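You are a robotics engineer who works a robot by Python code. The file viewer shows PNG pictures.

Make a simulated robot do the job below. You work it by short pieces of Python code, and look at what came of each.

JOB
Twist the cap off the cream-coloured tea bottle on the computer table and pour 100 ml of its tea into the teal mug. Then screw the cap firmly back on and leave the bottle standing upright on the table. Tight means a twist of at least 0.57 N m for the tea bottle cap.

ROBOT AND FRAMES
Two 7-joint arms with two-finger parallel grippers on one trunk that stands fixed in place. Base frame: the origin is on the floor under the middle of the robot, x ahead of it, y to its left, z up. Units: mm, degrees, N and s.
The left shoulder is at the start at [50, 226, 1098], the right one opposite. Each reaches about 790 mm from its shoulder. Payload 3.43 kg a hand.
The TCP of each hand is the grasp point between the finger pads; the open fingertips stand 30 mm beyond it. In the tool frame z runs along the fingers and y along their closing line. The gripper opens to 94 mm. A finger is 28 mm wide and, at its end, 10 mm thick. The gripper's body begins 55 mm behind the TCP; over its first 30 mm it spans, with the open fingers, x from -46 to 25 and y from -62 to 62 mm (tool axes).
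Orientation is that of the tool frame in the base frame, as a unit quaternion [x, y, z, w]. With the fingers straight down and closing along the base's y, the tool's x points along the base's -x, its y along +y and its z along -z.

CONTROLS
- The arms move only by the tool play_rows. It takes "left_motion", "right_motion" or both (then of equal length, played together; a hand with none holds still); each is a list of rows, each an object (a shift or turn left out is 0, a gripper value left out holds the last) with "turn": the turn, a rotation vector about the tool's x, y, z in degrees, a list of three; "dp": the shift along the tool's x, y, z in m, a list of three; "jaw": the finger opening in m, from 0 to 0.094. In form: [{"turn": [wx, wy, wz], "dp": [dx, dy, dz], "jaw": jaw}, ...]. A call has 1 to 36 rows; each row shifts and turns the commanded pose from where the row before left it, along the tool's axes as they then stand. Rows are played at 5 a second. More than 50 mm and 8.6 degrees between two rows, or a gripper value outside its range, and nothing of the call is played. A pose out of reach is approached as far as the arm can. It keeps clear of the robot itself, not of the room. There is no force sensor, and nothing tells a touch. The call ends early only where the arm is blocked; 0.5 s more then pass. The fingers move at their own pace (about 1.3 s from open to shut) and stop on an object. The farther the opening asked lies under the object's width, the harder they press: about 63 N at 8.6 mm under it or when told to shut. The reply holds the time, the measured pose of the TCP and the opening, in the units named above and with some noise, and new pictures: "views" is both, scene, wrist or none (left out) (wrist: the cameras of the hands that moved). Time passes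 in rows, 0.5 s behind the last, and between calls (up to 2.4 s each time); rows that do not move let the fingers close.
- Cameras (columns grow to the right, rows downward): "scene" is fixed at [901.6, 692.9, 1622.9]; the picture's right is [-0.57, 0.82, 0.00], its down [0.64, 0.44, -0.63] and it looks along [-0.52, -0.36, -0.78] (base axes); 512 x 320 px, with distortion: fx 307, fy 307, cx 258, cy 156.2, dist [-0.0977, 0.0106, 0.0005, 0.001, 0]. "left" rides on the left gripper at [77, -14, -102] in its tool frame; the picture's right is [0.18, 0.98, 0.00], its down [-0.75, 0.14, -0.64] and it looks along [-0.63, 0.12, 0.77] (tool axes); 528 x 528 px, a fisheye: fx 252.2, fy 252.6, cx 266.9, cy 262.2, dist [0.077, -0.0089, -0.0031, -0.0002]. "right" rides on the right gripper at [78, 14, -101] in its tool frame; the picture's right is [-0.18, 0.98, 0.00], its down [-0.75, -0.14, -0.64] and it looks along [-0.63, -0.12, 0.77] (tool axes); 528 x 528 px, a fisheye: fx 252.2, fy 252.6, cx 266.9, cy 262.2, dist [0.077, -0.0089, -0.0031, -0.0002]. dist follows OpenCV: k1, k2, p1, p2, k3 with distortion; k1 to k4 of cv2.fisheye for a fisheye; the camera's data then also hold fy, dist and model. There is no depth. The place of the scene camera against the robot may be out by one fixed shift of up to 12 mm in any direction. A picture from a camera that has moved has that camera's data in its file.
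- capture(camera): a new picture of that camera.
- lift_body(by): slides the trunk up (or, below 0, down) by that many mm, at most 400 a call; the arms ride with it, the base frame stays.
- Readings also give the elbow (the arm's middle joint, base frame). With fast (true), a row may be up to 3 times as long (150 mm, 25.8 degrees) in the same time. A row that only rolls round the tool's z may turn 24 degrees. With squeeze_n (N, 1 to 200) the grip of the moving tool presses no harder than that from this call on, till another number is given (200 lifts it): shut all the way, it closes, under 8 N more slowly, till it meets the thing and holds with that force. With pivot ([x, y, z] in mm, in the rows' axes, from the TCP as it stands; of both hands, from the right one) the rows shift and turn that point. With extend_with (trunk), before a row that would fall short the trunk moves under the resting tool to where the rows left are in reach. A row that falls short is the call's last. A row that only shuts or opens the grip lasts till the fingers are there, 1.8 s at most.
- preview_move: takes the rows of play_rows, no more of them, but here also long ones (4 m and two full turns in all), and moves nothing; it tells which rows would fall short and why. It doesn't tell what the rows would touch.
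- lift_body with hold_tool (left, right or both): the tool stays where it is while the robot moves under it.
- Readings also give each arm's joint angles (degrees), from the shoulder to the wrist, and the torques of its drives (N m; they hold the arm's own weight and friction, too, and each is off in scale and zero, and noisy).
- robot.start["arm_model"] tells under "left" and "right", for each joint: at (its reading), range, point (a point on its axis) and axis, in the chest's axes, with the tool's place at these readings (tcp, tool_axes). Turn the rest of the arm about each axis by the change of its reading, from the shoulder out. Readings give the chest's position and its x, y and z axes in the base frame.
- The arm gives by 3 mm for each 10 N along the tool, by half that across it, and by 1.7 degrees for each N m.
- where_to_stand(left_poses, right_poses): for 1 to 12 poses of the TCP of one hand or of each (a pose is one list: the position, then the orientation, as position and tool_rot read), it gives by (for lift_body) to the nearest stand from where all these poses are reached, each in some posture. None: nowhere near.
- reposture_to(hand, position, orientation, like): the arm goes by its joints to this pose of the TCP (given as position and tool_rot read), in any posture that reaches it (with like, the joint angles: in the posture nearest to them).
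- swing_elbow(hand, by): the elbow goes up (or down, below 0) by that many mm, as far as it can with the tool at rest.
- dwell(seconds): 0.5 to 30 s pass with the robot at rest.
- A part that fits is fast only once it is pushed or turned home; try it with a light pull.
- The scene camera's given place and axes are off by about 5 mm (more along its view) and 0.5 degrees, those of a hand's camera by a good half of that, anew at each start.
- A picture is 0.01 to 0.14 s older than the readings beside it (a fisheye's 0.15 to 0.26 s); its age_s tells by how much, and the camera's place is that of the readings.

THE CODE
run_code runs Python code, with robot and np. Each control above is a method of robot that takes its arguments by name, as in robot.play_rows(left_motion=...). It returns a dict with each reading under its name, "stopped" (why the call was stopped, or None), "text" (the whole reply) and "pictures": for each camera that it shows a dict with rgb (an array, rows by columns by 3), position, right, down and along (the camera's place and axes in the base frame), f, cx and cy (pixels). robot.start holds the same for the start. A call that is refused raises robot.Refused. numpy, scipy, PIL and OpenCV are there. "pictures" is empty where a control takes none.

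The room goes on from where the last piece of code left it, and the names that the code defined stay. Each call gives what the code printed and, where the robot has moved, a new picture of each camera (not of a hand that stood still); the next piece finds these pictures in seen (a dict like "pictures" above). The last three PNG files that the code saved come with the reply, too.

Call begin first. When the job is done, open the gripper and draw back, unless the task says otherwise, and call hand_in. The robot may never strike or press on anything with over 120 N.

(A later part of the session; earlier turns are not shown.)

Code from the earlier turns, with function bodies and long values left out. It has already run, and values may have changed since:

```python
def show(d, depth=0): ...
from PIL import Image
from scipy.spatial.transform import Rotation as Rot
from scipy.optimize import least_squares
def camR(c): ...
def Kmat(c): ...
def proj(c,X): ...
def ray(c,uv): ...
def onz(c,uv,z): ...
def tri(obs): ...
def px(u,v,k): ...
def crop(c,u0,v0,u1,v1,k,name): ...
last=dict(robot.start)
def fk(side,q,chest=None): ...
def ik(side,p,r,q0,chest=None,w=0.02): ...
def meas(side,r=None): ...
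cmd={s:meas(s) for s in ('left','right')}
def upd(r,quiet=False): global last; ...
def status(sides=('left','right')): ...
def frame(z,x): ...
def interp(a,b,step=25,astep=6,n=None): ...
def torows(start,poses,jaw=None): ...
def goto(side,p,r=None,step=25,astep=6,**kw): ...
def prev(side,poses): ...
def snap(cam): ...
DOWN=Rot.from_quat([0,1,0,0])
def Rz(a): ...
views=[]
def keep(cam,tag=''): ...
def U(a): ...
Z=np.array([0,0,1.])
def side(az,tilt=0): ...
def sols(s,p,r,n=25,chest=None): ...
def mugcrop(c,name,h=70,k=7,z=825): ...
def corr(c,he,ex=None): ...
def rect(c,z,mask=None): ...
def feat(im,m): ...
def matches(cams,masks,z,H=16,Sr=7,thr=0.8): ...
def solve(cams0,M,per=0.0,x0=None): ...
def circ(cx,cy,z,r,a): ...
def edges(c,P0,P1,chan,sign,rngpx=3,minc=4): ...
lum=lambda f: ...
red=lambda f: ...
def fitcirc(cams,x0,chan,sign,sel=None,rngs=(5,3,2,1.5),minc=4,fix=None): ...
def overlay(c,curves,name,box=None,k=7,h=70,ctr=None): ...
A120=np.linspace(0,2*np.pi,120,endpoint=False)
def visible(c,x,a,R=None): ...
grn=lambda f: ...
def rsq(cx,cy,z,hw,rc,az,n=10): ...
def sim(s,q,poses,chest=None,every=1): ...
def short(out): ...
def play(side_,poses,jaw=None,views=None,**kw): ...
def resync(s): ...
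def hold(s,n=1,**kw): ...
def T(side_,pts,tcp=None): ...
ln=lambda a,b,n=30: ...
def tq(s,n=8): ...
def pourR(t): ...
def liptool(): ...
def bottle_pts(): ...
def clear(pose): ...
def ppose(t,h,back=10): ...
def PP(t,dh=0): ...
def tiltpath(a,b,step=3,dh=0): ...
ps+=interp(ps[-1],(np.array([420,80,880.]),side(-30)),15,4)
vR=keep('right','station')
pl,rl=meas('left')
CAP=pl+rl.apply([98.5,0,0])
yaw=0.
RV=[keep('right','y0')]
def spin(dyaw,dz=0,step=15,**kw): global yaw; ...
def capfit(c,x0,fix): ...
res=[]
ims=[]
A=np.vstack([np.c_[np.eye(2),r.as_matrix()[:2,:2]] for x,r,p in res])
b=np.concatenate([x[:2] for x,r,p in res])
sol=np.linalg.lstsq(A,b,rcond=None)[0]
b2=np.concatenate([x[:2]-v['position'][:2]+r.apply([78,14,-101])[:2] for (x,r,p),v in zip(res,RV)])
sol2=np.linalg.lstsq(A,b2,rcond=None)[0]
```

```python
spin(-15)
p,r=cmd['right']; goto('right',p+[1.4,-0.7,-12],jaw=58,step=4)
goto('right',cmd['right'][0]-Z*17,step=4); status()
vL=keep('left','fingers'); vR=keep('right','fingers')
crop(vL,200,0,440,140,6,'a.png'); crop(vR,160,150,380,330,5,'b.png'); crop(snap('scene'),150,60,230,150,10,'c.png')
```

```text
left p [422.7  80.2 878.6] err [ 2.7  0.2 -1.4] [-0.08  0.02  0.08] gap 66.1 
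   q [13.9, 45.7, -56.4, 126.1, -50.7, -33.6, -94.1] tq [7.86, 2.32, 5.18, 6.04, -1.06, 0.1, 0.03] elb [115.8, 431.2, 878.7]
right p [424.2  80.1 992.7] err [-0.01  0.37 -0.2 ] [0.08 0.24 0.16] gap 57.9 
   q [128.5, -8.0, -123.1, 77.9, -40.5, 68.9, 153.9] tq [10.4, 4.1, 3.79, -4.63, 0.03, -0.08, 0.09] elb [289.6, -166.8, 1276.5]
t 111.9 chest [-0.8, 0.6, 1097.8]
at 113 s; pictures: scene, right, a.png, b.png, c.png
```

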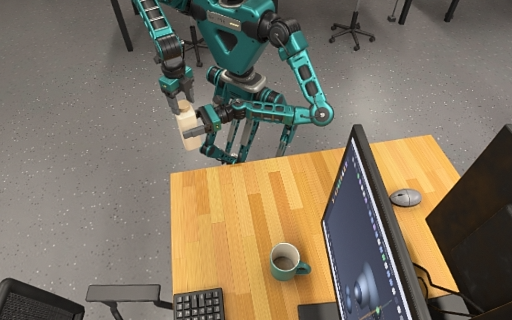

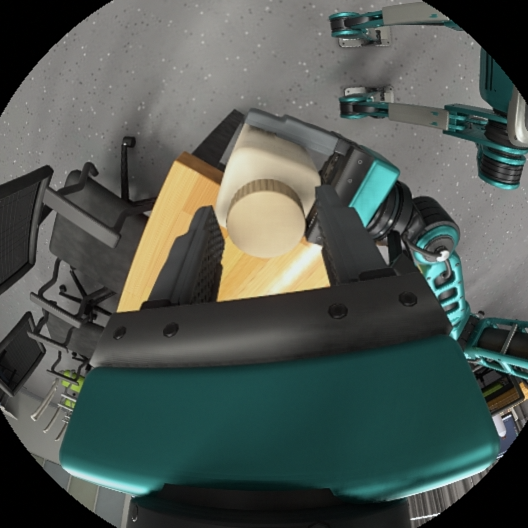

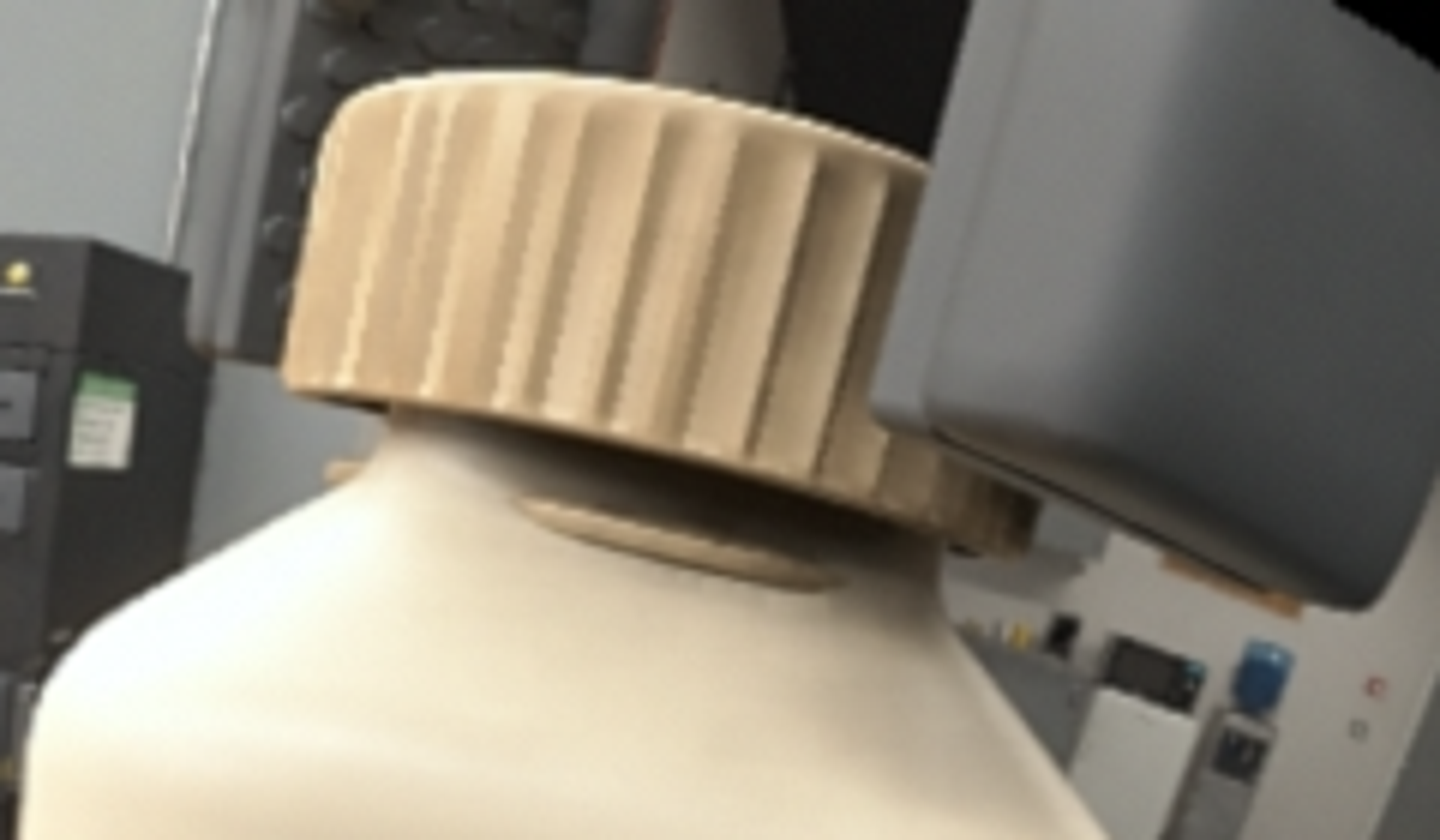

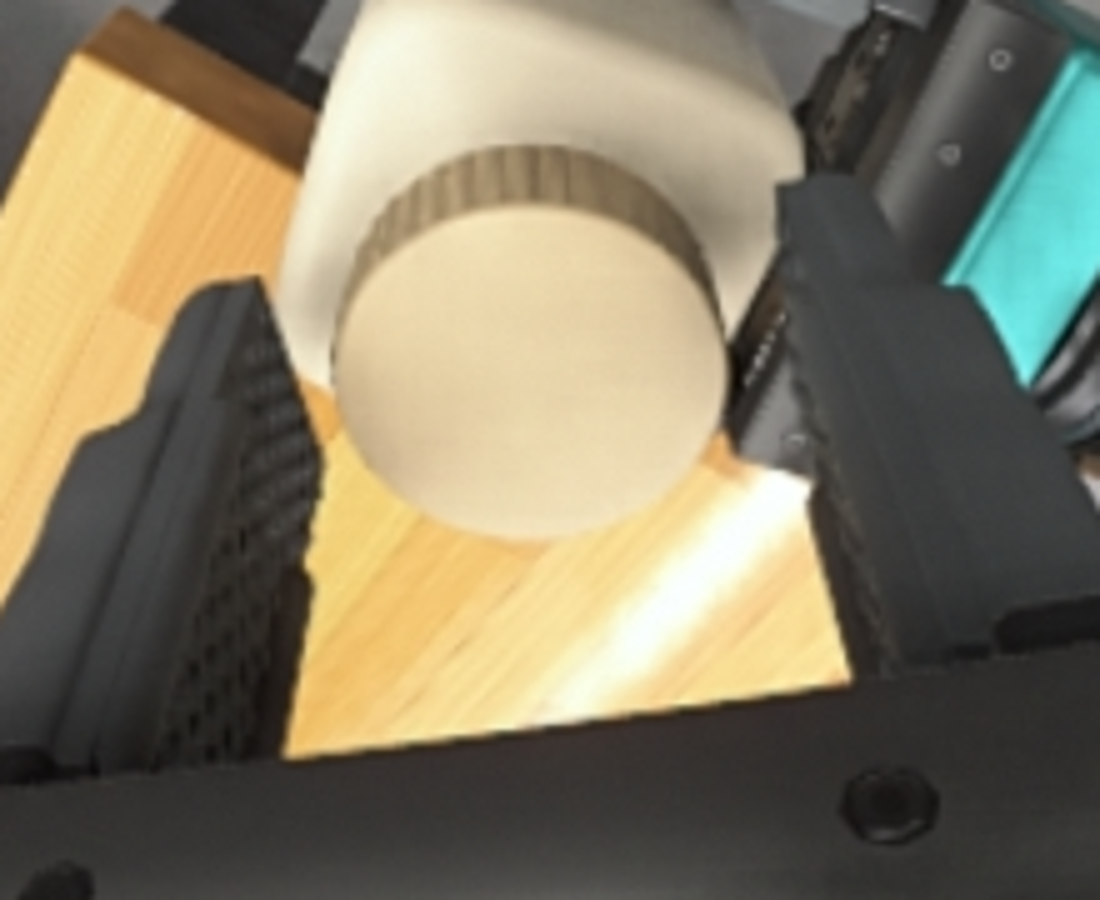

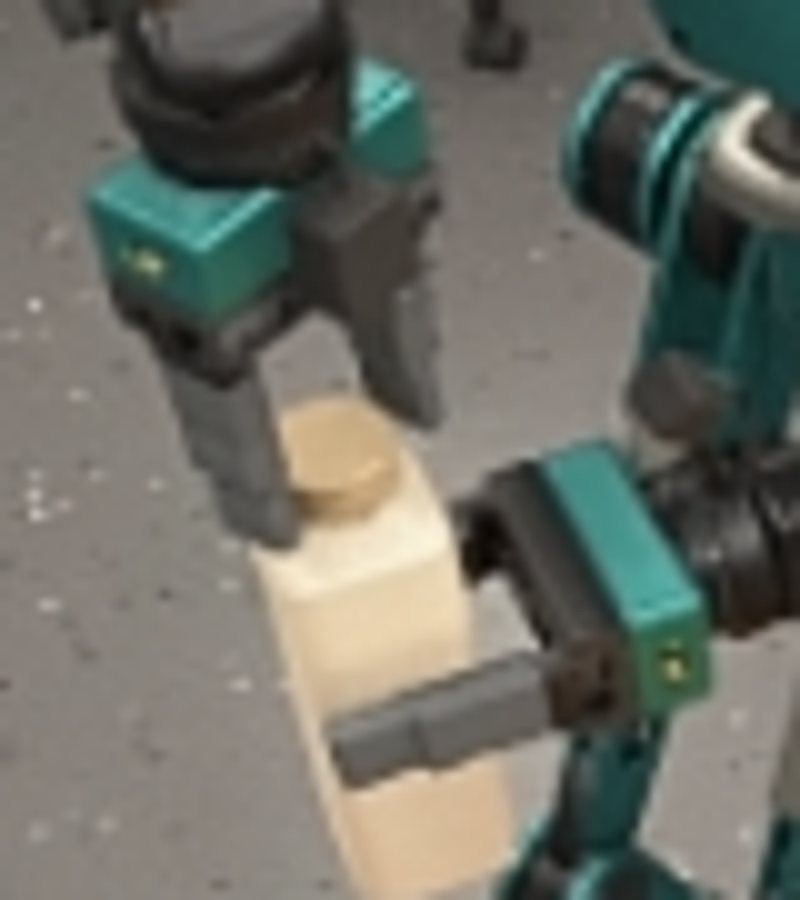

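```python
def yawof(s):
    r=meas(s)[1]; v=r.apply([-1,0,0]) if s=='right' else r.apply([0,0,1]); return np.degrees(np.arctan2(v[1],v[0]))
def log():
    print('cmd yaw %.0f'%yaw,'meas %.1f'%((yawof('right')-yaw+180)%360-180+yaw),'q7',last['right_joint angles'][6],'tq7',last['right_joint torques'][6],'gap',last['right_finger_gap'],'R',meas('right')[0],'L',meas('left')[0],'Lyaw %.1f'%yawof('left'),'Ltq',last['left_joint torques'][3:])
log()
hold('right',1,jaw=0,squeeze_n=20); log()
hold('right',3,jaw=0,squeeze_n=200); log()
vG=keep('left','capgrip'); vRG=keep('right','capgrip'); CG=(meas('left'),meas('right'),cmd['left'],cmd['right'],yaw)
ims=[vG['rgb'][0:140,200:440]]
for d in (2,2,2,2,3,4):
    spin(d); log()
ims.append(keep('left','t15')['rgb'][0:140,200:440])
Image.fromarray(np.hstack(ims)).resize((1680,490),Image.BICUBIC).save('a.png')
```

```text
cmd yaw -270 meas -269.8 q7 153.9 tq7 0.15 gap 57.9 R [424.1  80.3 992.7] L [422.7  80.1 878.6] Lyaw -29.7 Ltq [5.96, -1.07, 0.12, 0.02]
cmd yaw -270 meas -269.8 q7 153.9 tq7 0.17 gap 42.6 R [424.3  80.5 993.2] L [422.6  80.5 878.6] Lyaw -29.7 Ltq [6.11, -1.19, 0.29, 0.04]
cmd yaw -270 meas -269.8 q7 153.9 tq7 0.13 gap 41.9 R [424.3  80.3 993.2] L [422.7  80.2 878.7] Lyaw -29.6 Ltq [6.08, -1.14, 0.23, 0.01]
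cmd yaw -268 meas -268.9 q7 153.0 tq7 -0.19 gap 41.9 R [423.5  79.8 994.8] L [422.6  78.1 878.6] Lyaw -29.0 Ltq [6.48, -1.24, 0.45, 0.02]
cmd yaw -266 meas -267.4 q7 151.8 tq7 -0.79 gap 41.9 R [424.1  79.4 993.5] L [422.8  78.2 878.3] Lyaw -27.8 Ltq [6.94, -1.03, 0.85, 0.05]
cmd yaw -264 meas -266.0 q7 150.5 tq7 -1.0 gap 41.9 R [423.8  79.8 993.7] L [422.8  78.1 878.4] Lyaw -27.7 Ltq [6.92, -1.12, 0.98, 0.04]
cmd yaw -262 meas -263.8 q7 148.5 tq7 -1.03 gap 41.9 R [423.8  79.3 993.9] L [422.7  78.1 878.6] Lyaw -27.8 Ltq [6.57, -1.2, 1.11, 0.16]
cmd yaw -259 meas -261.2 q7 146.2 tq7 -1.02 gap 41.9 R [424.1  80.2 993.1] L [422.8  78.5 878.7] Lyaw -27.7 Ltq [6.54, -1.16, 1.29, 0.09]
cmd yaw -255 meas -256.4 q7 141.8 tq7 -0.77 gap 41.9 R [424.4  79.9 993.1] L [422.9  78.4 878.7] Lyaw -28.3 Ltq [6.82, -1.02, 1.14, 0.01]
at 120 s; pictures: scene, right, left, a.png
```

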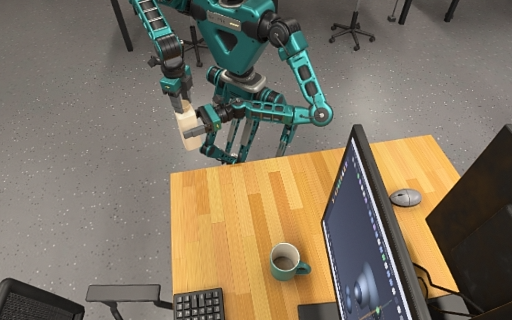

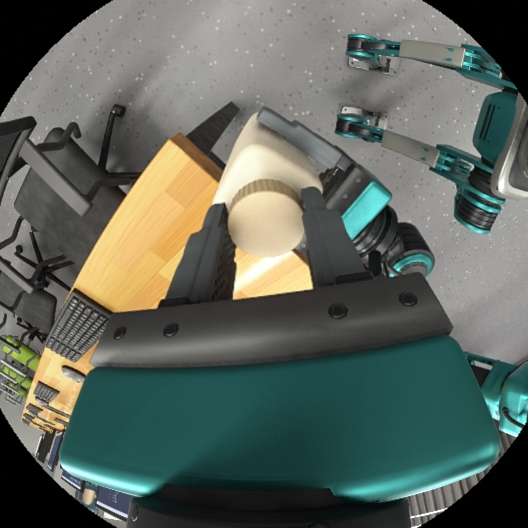

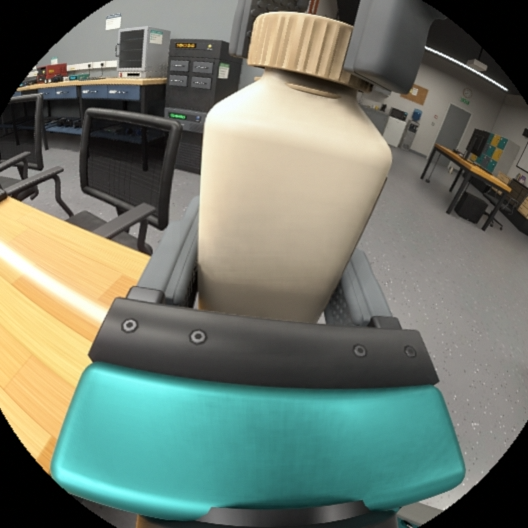

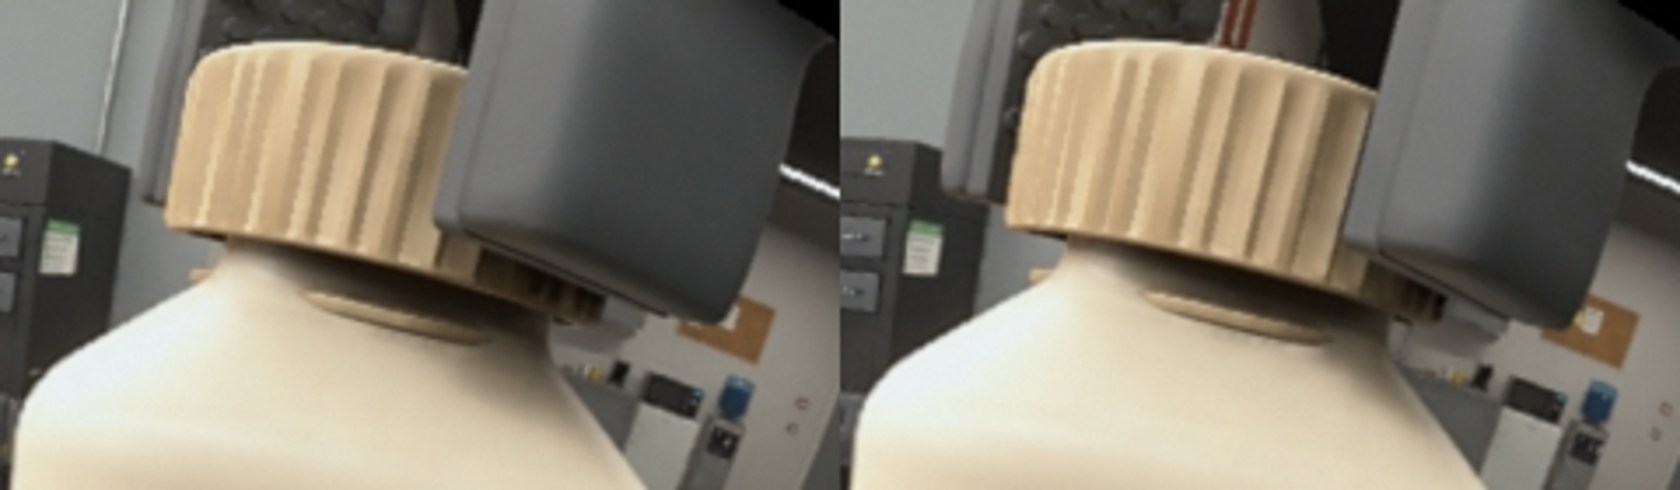

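```python
ims=[]
for d in (5,5,5,10,10):
    spin(d,dz=d*3/360); log()
ims.append(keep('left','t')['rgb'][0:140,200:440])
for d in (30,40,40):
    spin(d,dz=d*3/360,step=10); log(); ims.append(keep('left','t')['rgb'][0:140,200:440])
Image.fromarray(np.vstack([np.hstack(ims[:2]),np.hstack(ims[2:])])).resize((1680,980),Image.BICUBIC).save('a.png')
```

```text
cmd yaw -250 meas -251.4 q7 137.4 tq7 -0.53 gap 41.9 R [424.1  79.8 992.8] L [422.9  78.2 878.3] Lyaw -28.7 Ltq [7.01, -1.34, 1.04, 0.1]
cmd yaw -245 meas -245.3 q7 132.1 tq7 -0.21 gap 41.9 R [424.   80.7 993.4] L [422.7  78.3 878.2] Lyaw -29.2 Ltq [7.25, -1.31, 0.87, 0.1]
cmd yaw -240 meas -240.0 q7 127.3 tq7 0.06 gap 42.0 R [424.1  80.4 993.7] L [422.8  77.8 878.4] Lyaw -29.8 Ltq [7.37, -1.32, 0.56, 0.06]
cmd yaw -230 meas -229.9 q7 118.2 tq7 0.01 gap 42.0 R [424.3  80.9 993.7] L [422.7  78.  878.4] Lyaw -29.5 Ltq [7.13, -1.4, 0.41, -0.03]
cmd yaw -220 meas -220.0 q7 109.3 tq7 0.0 gap 42.0 R [423.4  80.9 993.9] L [422.7  78.5 878.5] Lyaw -29.7 Ltq [7.25, -1.28, 0.47, -0.04]
cmd yaw -190 meas -189.9 q7 81.6 tq7 0.05 gap 42.0 R [425.   80.7 995.2] L [422.8  78.  878.5] Lyaw -29.5 Ltq [7.06, -1.31, 0.4, -0.09]
cmd yaw -150 meas -150.2 q7 43.7 tq7 0.08 gap 42.3 R [425.1  80.8 995.4] L [422.7  78.2 878.3] Lyaw -29.6 Ltq [7.32, -1.43, 0.45, -0.14]
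cmd yaw -110 meas -109.8 q7 5.1 tq7 0.13 gap 42.1 R [423.9  78.1 994.8] L [422.7  78.1 878.4] Lyaw -29.6 Ltq [7.28, -1.33, 0.38, -0.04]
at 128 s; pictures: scene, right, left, a.png
```

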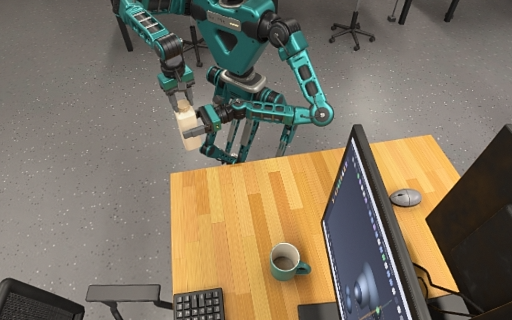

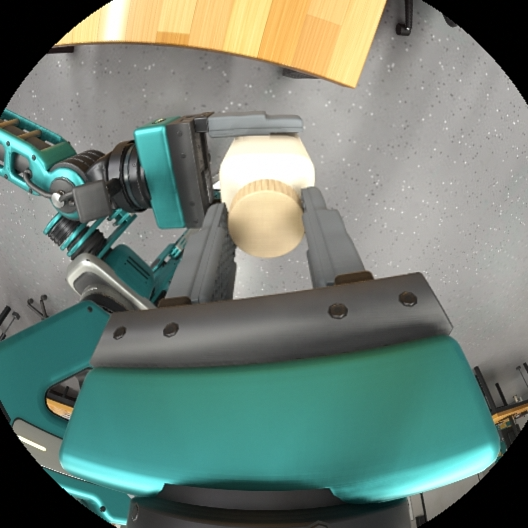

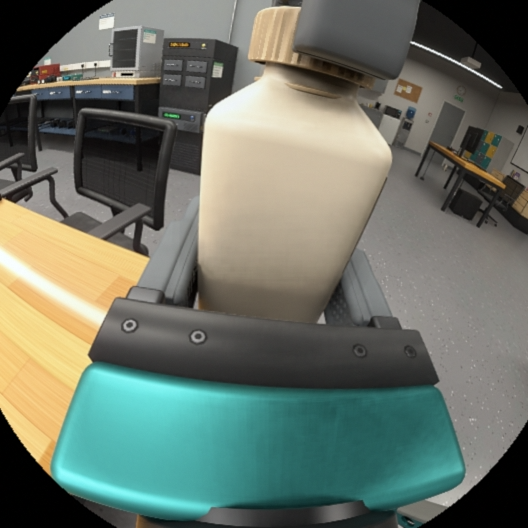

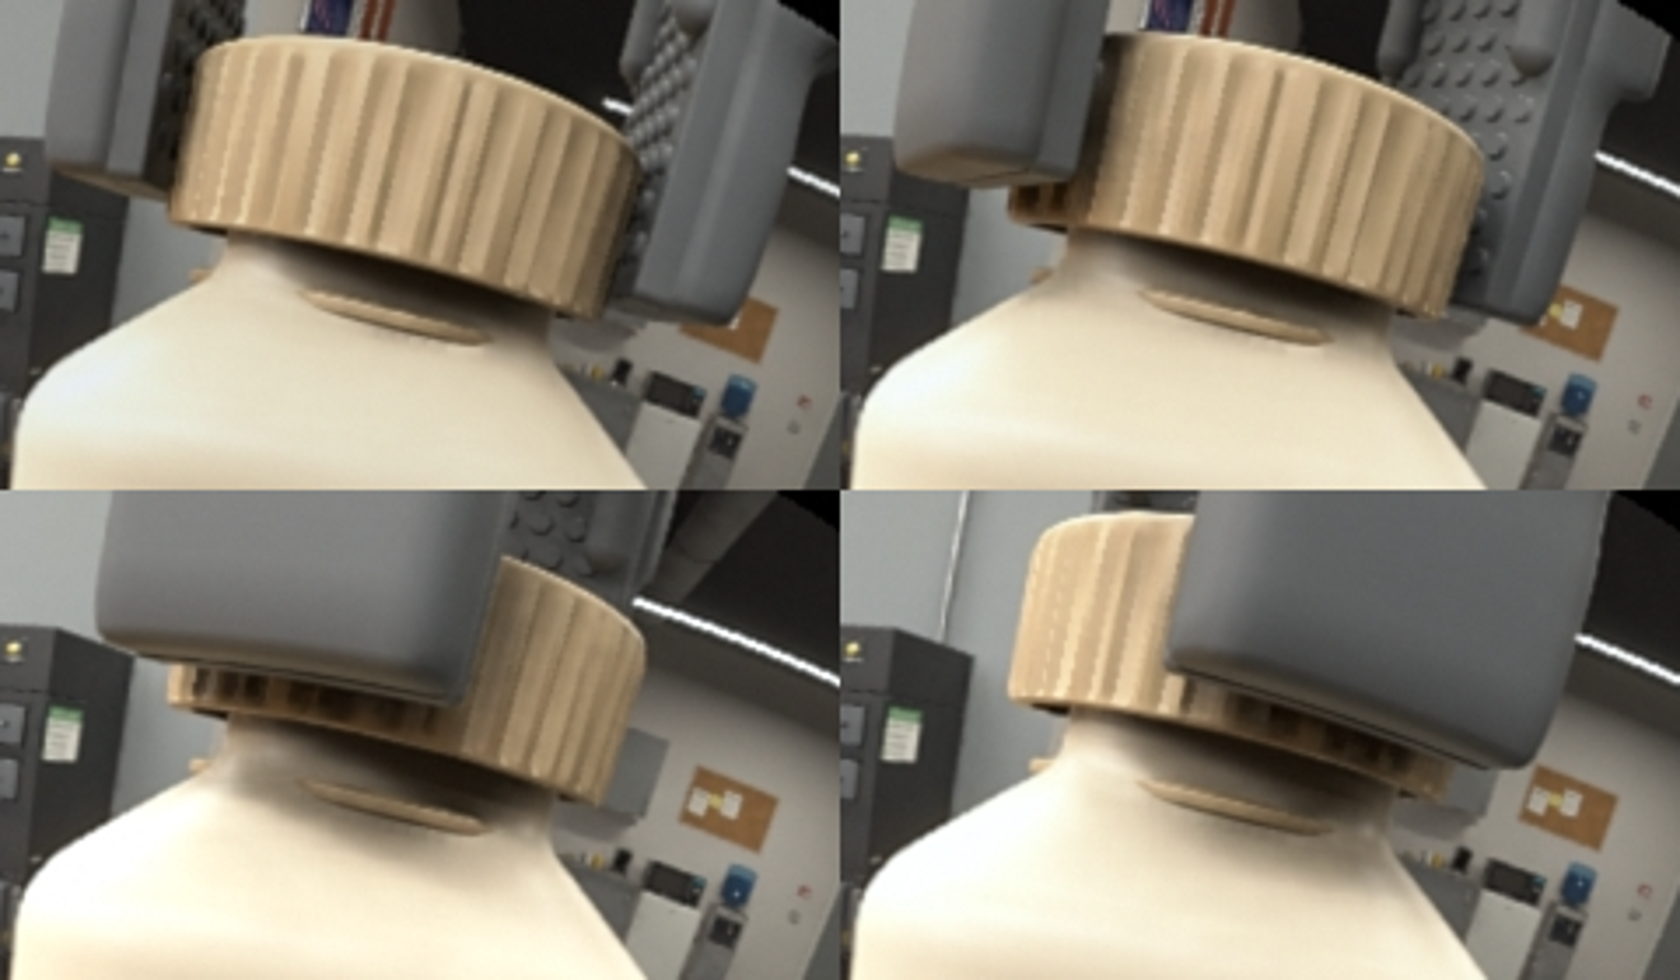

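```python
ims=[]
for d in (40,40,40,45):
    spin(d,dz=d*4/360+0.15,step=10); log(); ims.append(keep('left','t%d'%yaw)['rgb'][0:140,200:440])
Image.fromarray(np.vstack([np.hstack(ims[:2]),np.hstack(ims[2:])])).resize((1680,980),Image.BICUBIC).save('a.png')
status()
```

```text
cmd yaw -70 meas -69.9 q7 -33.5 tq7 0.08 gap 42.1 R [423.   77.9 997.1] L [422.4  77.8 878.6] Lyaw -29.6 Ltq [6.73, -1.05, 0.04, 0.18]
cmd yaw -30 meas -29.9 q7 -72.4 tq7 0.09 gap 42.3 R [423.1  78.2 997.3] L [422.3  77.9 878.4] Lyaw -29.7 Ltq [6.68, -1.33, 0.15, 0.22]
cmd yaw 10 meas 10.2 q7 -112.3 tq7 0.11 gap 42.3 R [423.3  79.8 997.3] L [422.9  78.  878.3] Lyaw -29.5 Ltq [7.45, -1.35, 0.2, -0.01]
cmd yaw 55 meas 55.0 q7 -156.4 tq7 0.07 gap 42.3 R [423.3  80.4 997.1] L [422.6  78.2 878.4] Lyaw -29.8 Ltq [7.01, -1.5, 0.43, 0.03]
left p [422.6  78.2 878.3] err [ 2.6 -1.8 -1.7] [0.06 0.23 0.18] gap 66.1 
   q [13.8, 45.7, -56.5, 126.0, -50.8, -33.6, -94.1] tq [8.94, 1.55, 6.05, 7.13, -1.41, 0.33, 0.0] elb [116.4, 429.4, 882.2]
right p [423.2  80.4 997. ] err [-1.01  0.67  0.46] [-0.05  0.1   0.03] gap 42.3 
   q [102.2, -0.5, -88.8, 77.6, -78.3, 93.8, -156.4] tq [10.72, -0.14, 5.17, -0.68, 0.24, -0.44, 0.15] elb [343.7, -203.2, 1164.5]
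t 134.8 chest [-0.5, 0.6, 1099.2]
at 135 s; pictures: scene, right, left, a.png
```

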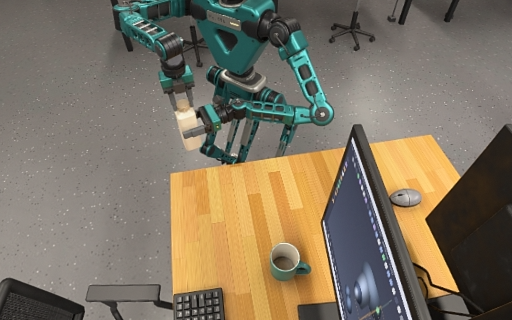

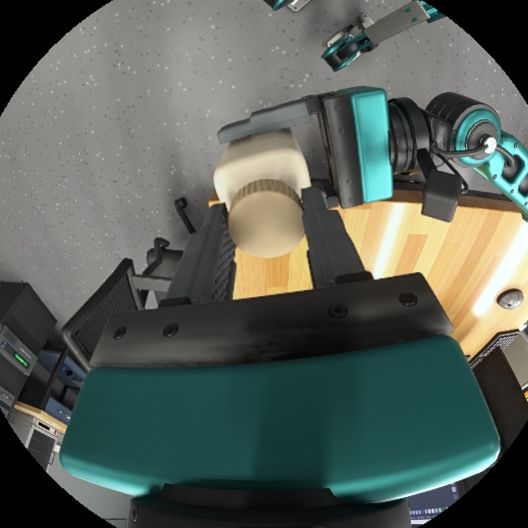

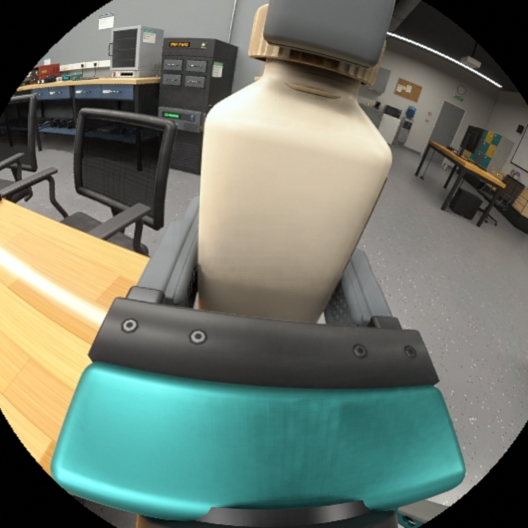

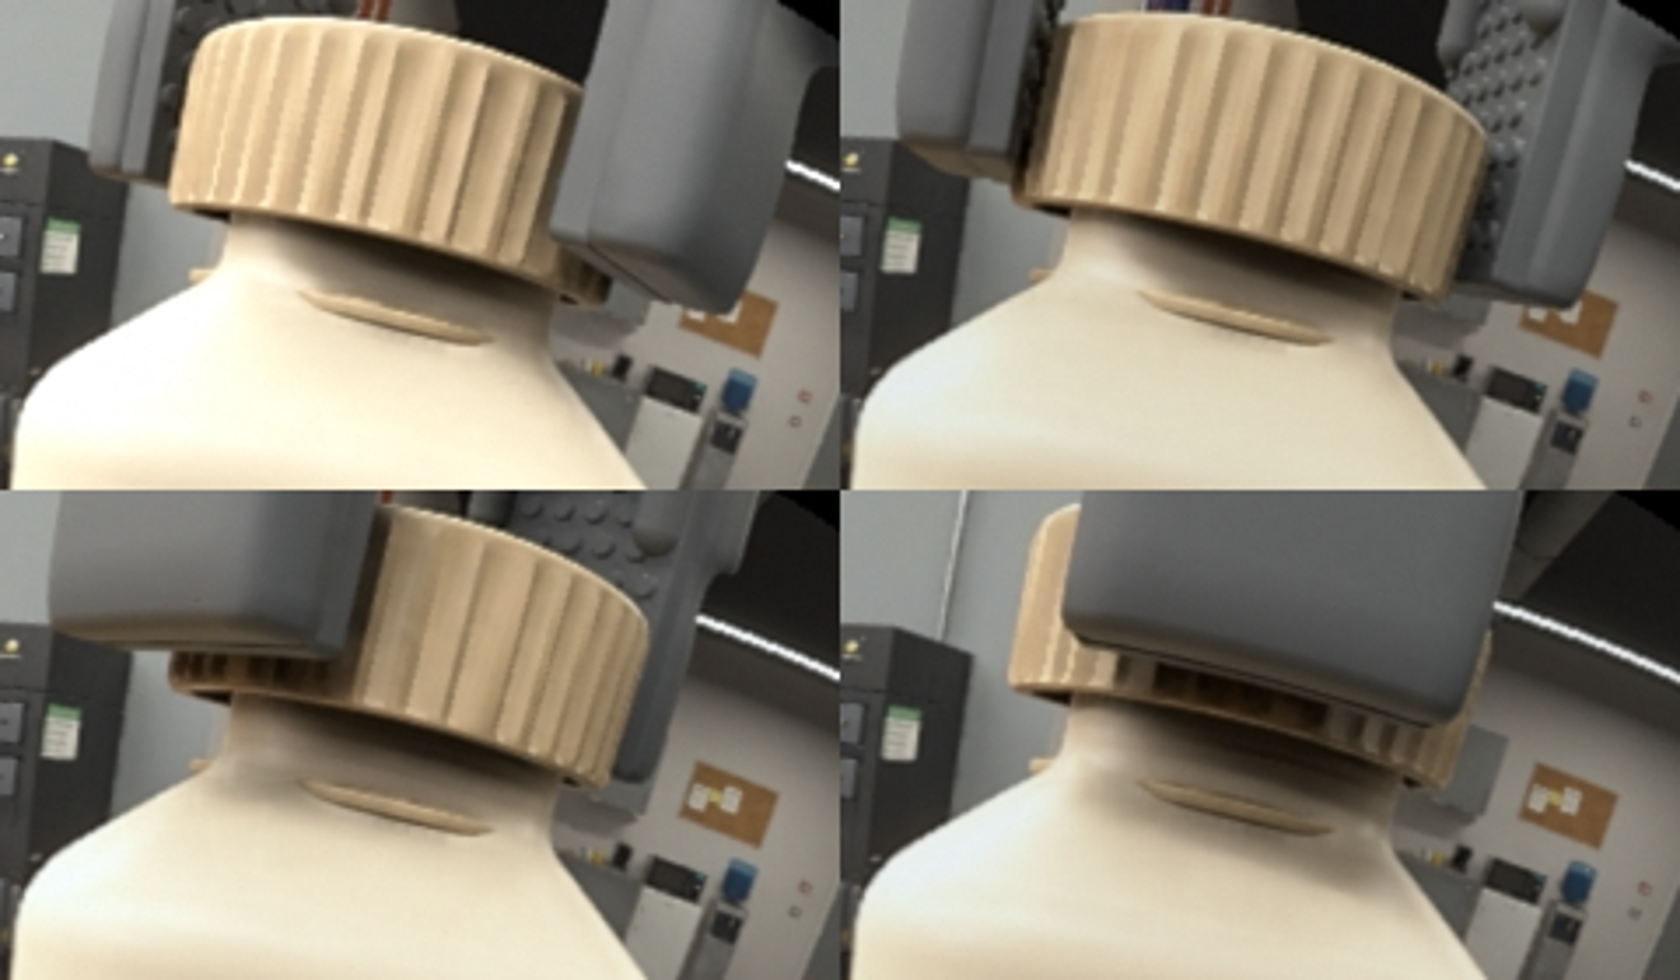

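```python
OFF=(meas('left'),meas('right'),cmd['left'],cmd['right'],yaw); vOffL=views[-1]; vOffR=keep('right','off')
ims=[vOffL['rgb'][0:140,200:440]]
goto('right',cmd['right'][0]+Z*3,step=1); log(); ims.append(keep('left','pull')['rgb'][0:140,200:440])
Image.fromarray(np.hstack(ims)).resize((1680,490),Image.BICUBIC).save('a.png'); status()
```

```text
cmd yaw 55 meas 55.0 q7 -156.2 tq7 0.2 gap 42.3 R [423.3  78.5 996.8] L [421.9  80.  878.1] Lyaw -29.7 Ltq [5.82, -0.87, -0.1, 0.05]
left p [421.9  80.  877.7] err [ 1.9  0.  -2.3] [0.3  0.17 0.26] gap 66.1 
   q [14.0, 45.7, -56.6, 126.1, -50.6, -33.7, -94.4] tq [7.97, 2.91, 5.46, 5.45, -0.91, -0.09, 0.09] elb [115.3, 431.0, 884.9]
right p [423.3  78.4 997.2] err [-0.91 -1.33 -2.34] [ 0.    0.   -0.13] gap 42.3 
   q [102.4, -0.2, -88.6, 78.0, -78.2, 93.8, -156.2] tq [12.3, 0.78, 6.3, -1.56, 0.33, 0.05, 0.16] elb [347.3, -204.7, 1165.3]
t 136.5 chest [-0.5, 0.6, 1099.2]
at 137 s; pictures: scene, left, a.png
```

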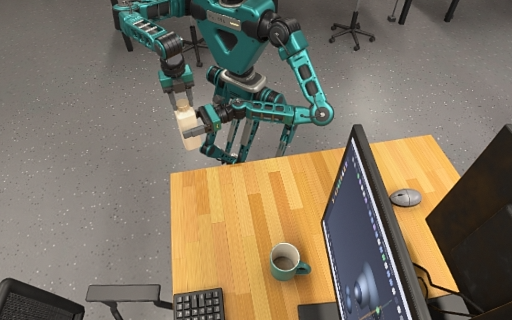

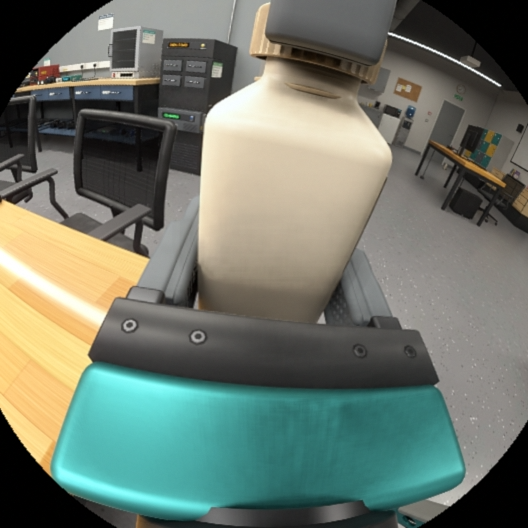

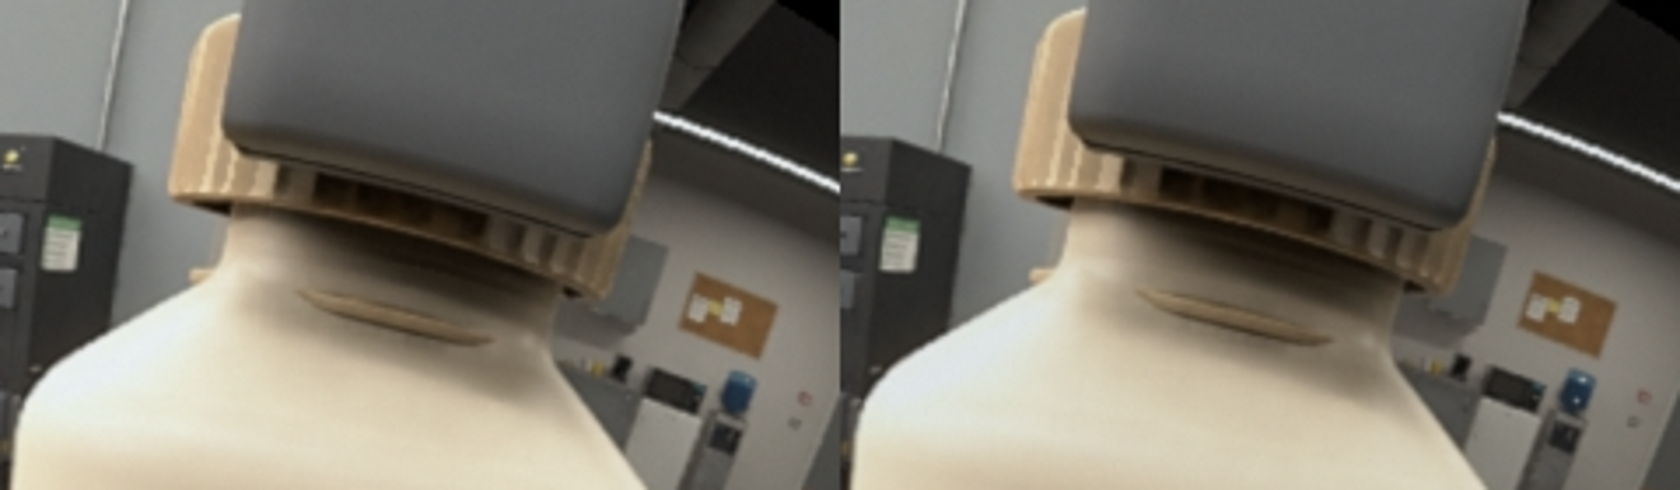

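```python
goto('right',cmd['right'][0]+Z*3,step=1); log(); ims=[ims[-1],keep('left','pull2')['rgb'][0:140,200:440]]
Image.fromarray(np.hstack(ims)).resize((1680,490),Image.BICUBIC).save('a.png'); status()
```

```text
cmd yaw 55 meas 54.9 q7 -156.6 tq7 0.14 gap 42.3 R [ 424.1   79.1 1001.4] L [423.   79.5 877.6] Lyaw -29.8 Ltq [6.04, -1.1, 0.16, 0.04]
left p [422.9  79.5 877.7] err [ 2.9 -0.5 -2.3] [0.18 0.37 0.26] gap 66.1 
   q [14.2, 45.8, -56.7, 126.1, -50.1, -33.8, -94.6] tq [7.55, 2.19, 5.28, 6.01, -1.07, 0.13, 0.05] elb [115.8, 434.4, 884.9]
right p [ 424.1   79.1 1001.4] err [-0.11 -0.63 -1.14] [ 0.    0.   -0.13] gap 42.3 
   q [102.7, -0.6, -88.4, 77.1, -77.9, 94.3, -156.6] tq [12.21, 1.67, 5.74, -1.61, -0.03, -0.12, 0.17] elb [344.4, -205.6, 1165.5]
t 137.9 chest [-0.5, 0.6, 1099.2]
at 138 s; pictures: scene, right, left, a.png
```

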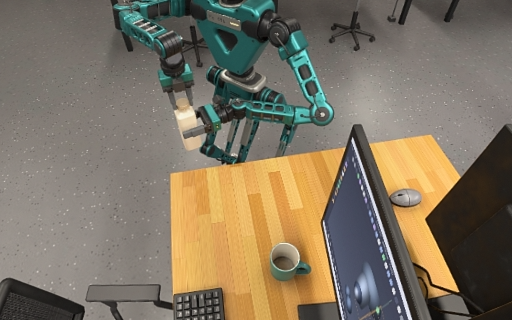

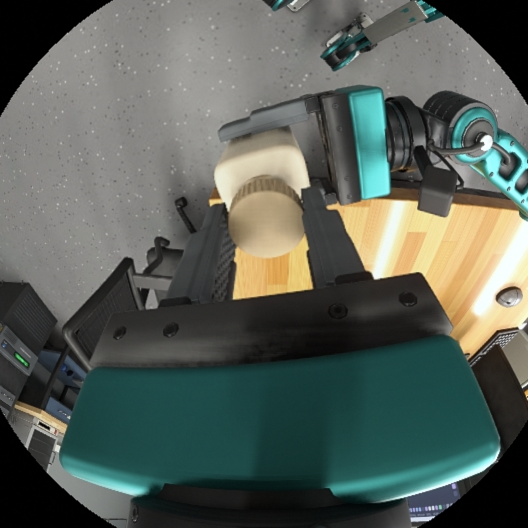

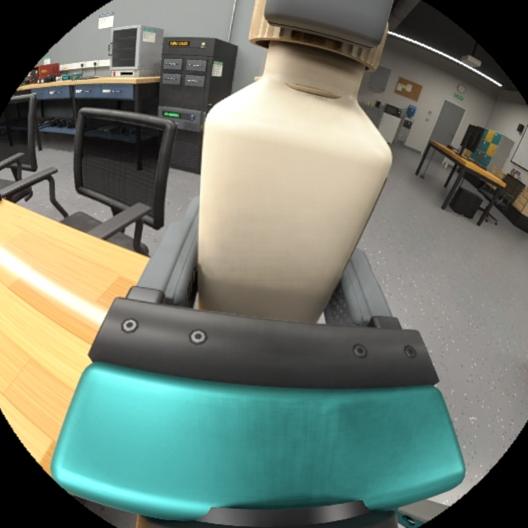

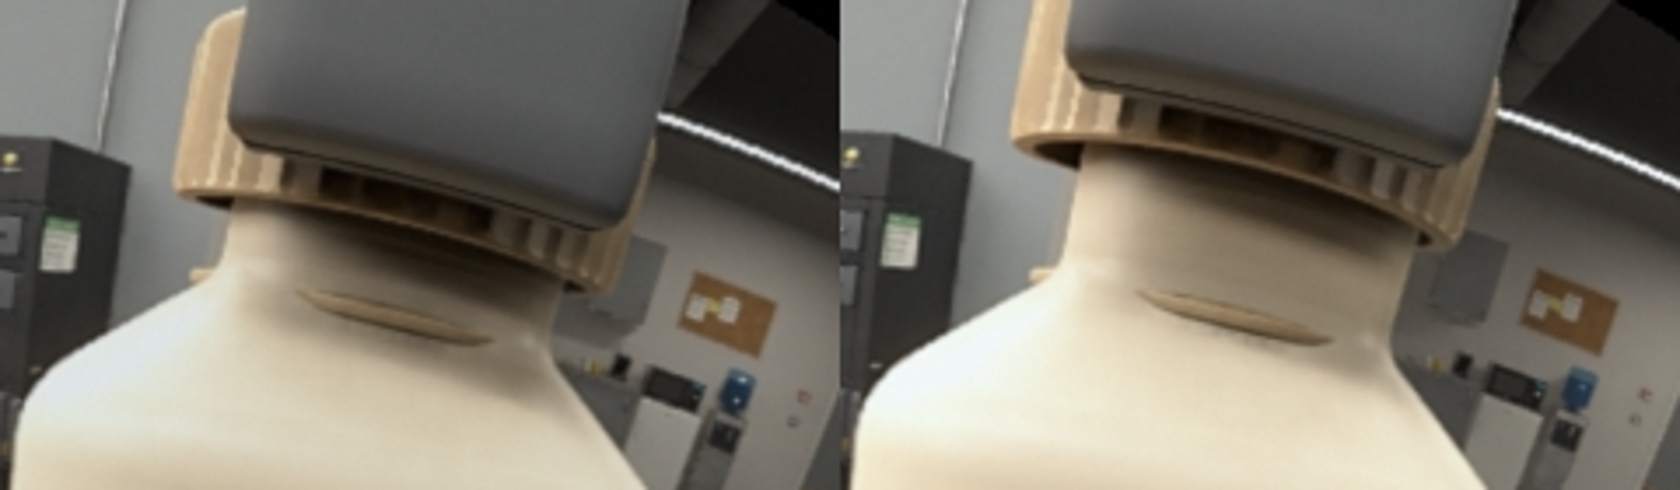

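```python
REF={}
REF[6]=(views[-1],keep('right','ref6'),cmd['right'])
goto('right',cmd['right'][0]+Z*8,step=2); REF[14]=(keep('left','ref14'),keep('right','ref14'),cmd['right'])
goto('right',cmd['right'][0]+Z*16,step=4); REF[30]=(keep('left','ref30'),keep('right','ref30'),cmd['right'])
ims=[REF[14][0]['rgb'][0:140,200:440],REF[30][0]['rgb'][0:140,200:440]]
Image.fromarray(np.hstack(ims)).resize((1680,490),Image.BICUBIC).save('a.png')
crop(REF[30][1],180,110,360,280,6,'b.png')
goto('right',cmd['right'][0]+Z*15,step=8)
p,r=cmd['right']; goto('right',p-r.apply([74,14,0]),step=15); vin=keep('right','inside'); status()
u=proj(vin,CAP)[0].astype(int); crop(vin,max(u[0]-70,0),max(u[1]-70,0),u[0]+70,u[1]+70,7,'c.png')
```

```text
left p [422.9  79.5 877.6] err [ 2.9 -0.5 -2.4] [0.26 0.35 0.49] gap 66.1 
   q [14.6, 46.0, -56.8, 126.6, -49.3, -34.2, -95.1] tq [7.74, 2.04, 5.28, 5.91, -1.09, 0.16, 0.03] elb [118.2, 430.8, 885.9]
right p [ 475.8  129.  1041.1] err [-2.32 -3.32 -0.44] [ 0.21 -0.15 -0.13] gap 42.3 
   q [101.5, -17.8, -76.9, 43.5, -89.2, 104.3, -172.3] tq [12.91, 1.95, 4.2, -0.39, 0.05, -0.16, 0.11] elb [328.4, -114.8, 1158.2]
t 145.8 chest [-0.7, -0.6, 1096.4]
at 146 s; pictures: scene, right, a.png, b.png, c.png
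```

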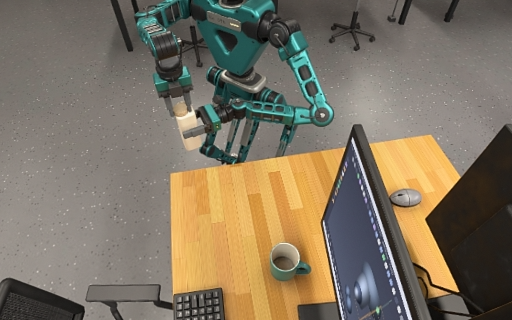

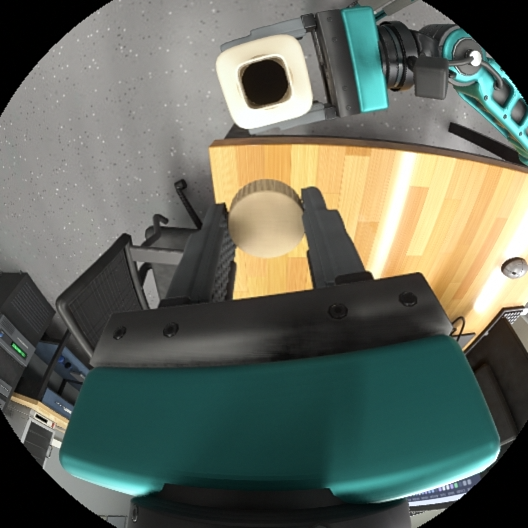

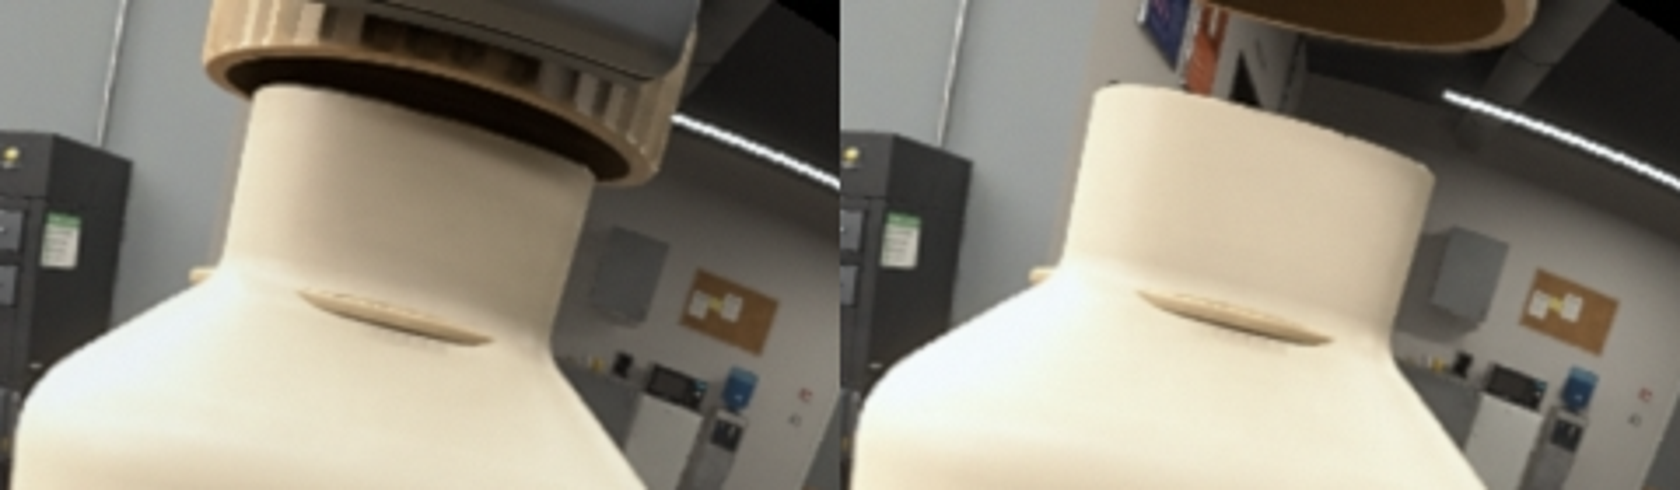

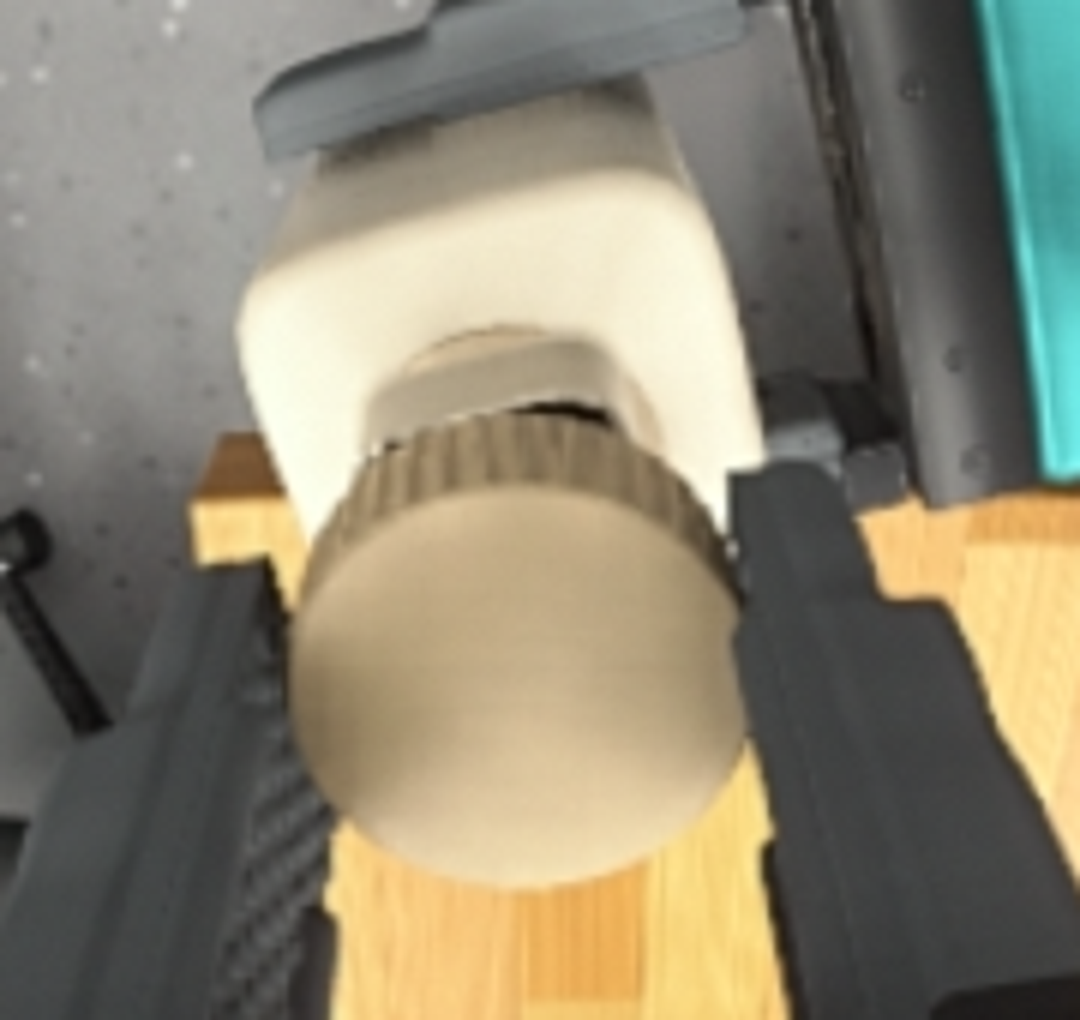

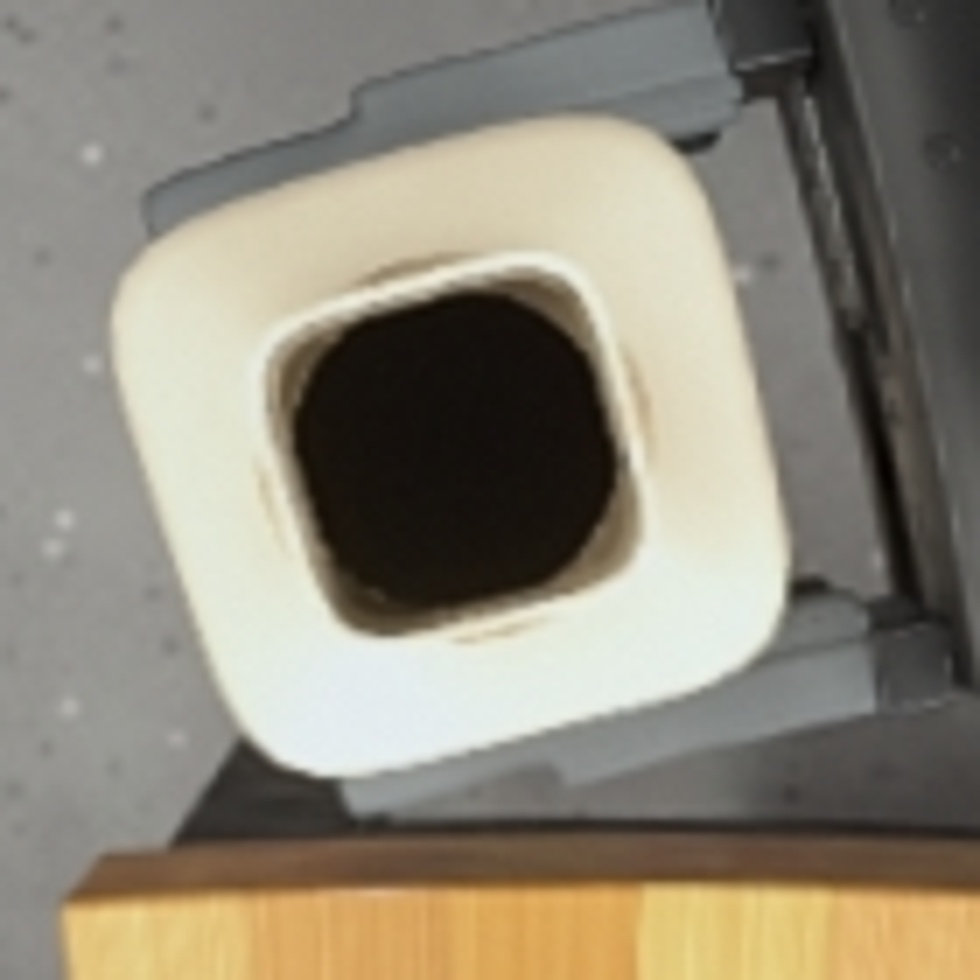

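```python
goto('right',[424,60,1060],step=15)
goto('right',[410,-20,1070],step=20)
def smooth(a,b,step=14,astep=3):
    n=len(interp(a,b,step,astep)); n=int(np.ceil(n*1.4))+1
    (p0,r0),(p1,r1)=a,b; rv=(r0.inv()*r1).as_rotvec()
    s=(1-np.cos(np.pi*np.arange(1,n+1)/n))/2
    return [(p0+(p1-p0)*k,r0*Rot.from_rotvec(rv*k)) for k in s]
ps=smooth(cmd['left'],(np.array([490,340,890.]),side(5)))
prev('left',ps[:36]); play('left',ps); status(['left'])
ps=smooth(cmd['left'],PP(0)); prev('left',ps); play('left',ps); status()
```

```text
every row is in reach
left p [488.5 340.6 888.7] err [-1.5  0.6 -1.3] [-0.01  0.24  0.19] gap 66.1 
   q [3.1, 65.5, -34.2, 118.6, -48.1, -47.3, -73.5] tq [7.63, 8.78, 7.25, 4.01, -1.27, -0.59, 0.07] elb [74.7, 496.2, 963.9]
t 155.3 chest [-0.3, -0.6, 1098.6]
every row is in reach
left p [611.4 470.3 888.9] err [-0.6  0.3 -1.1] [0.21 0.35 0.26] gap 66.1 
   q [31.9, 39.4, -34.0, 78.6, -41.9, -62.7, -90.6] tq [14.68, 6.71, 5.69, 4.25, -1.8, -0.1, 0.02] elb [190.8, 409.7, 900.9]
right p [ 406.3  -21.1 1070.4] err [-3.7 -1.1  0.4] [ 0.21 -0.15 -0.13] gap 42.3 
   q [106.3, 17.3, -79.9, 92.8, -73.3, 103.5, -156.0] tq [11.55, 0.34, 5.94, -2.09, -0.02, -0.16, 0.11] elb [328.8, -298.9, 1184.5]
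t 159.7 chest [-0.2, -0.6, 1098.6]
at 160 s; pictures: scene, right, left
```

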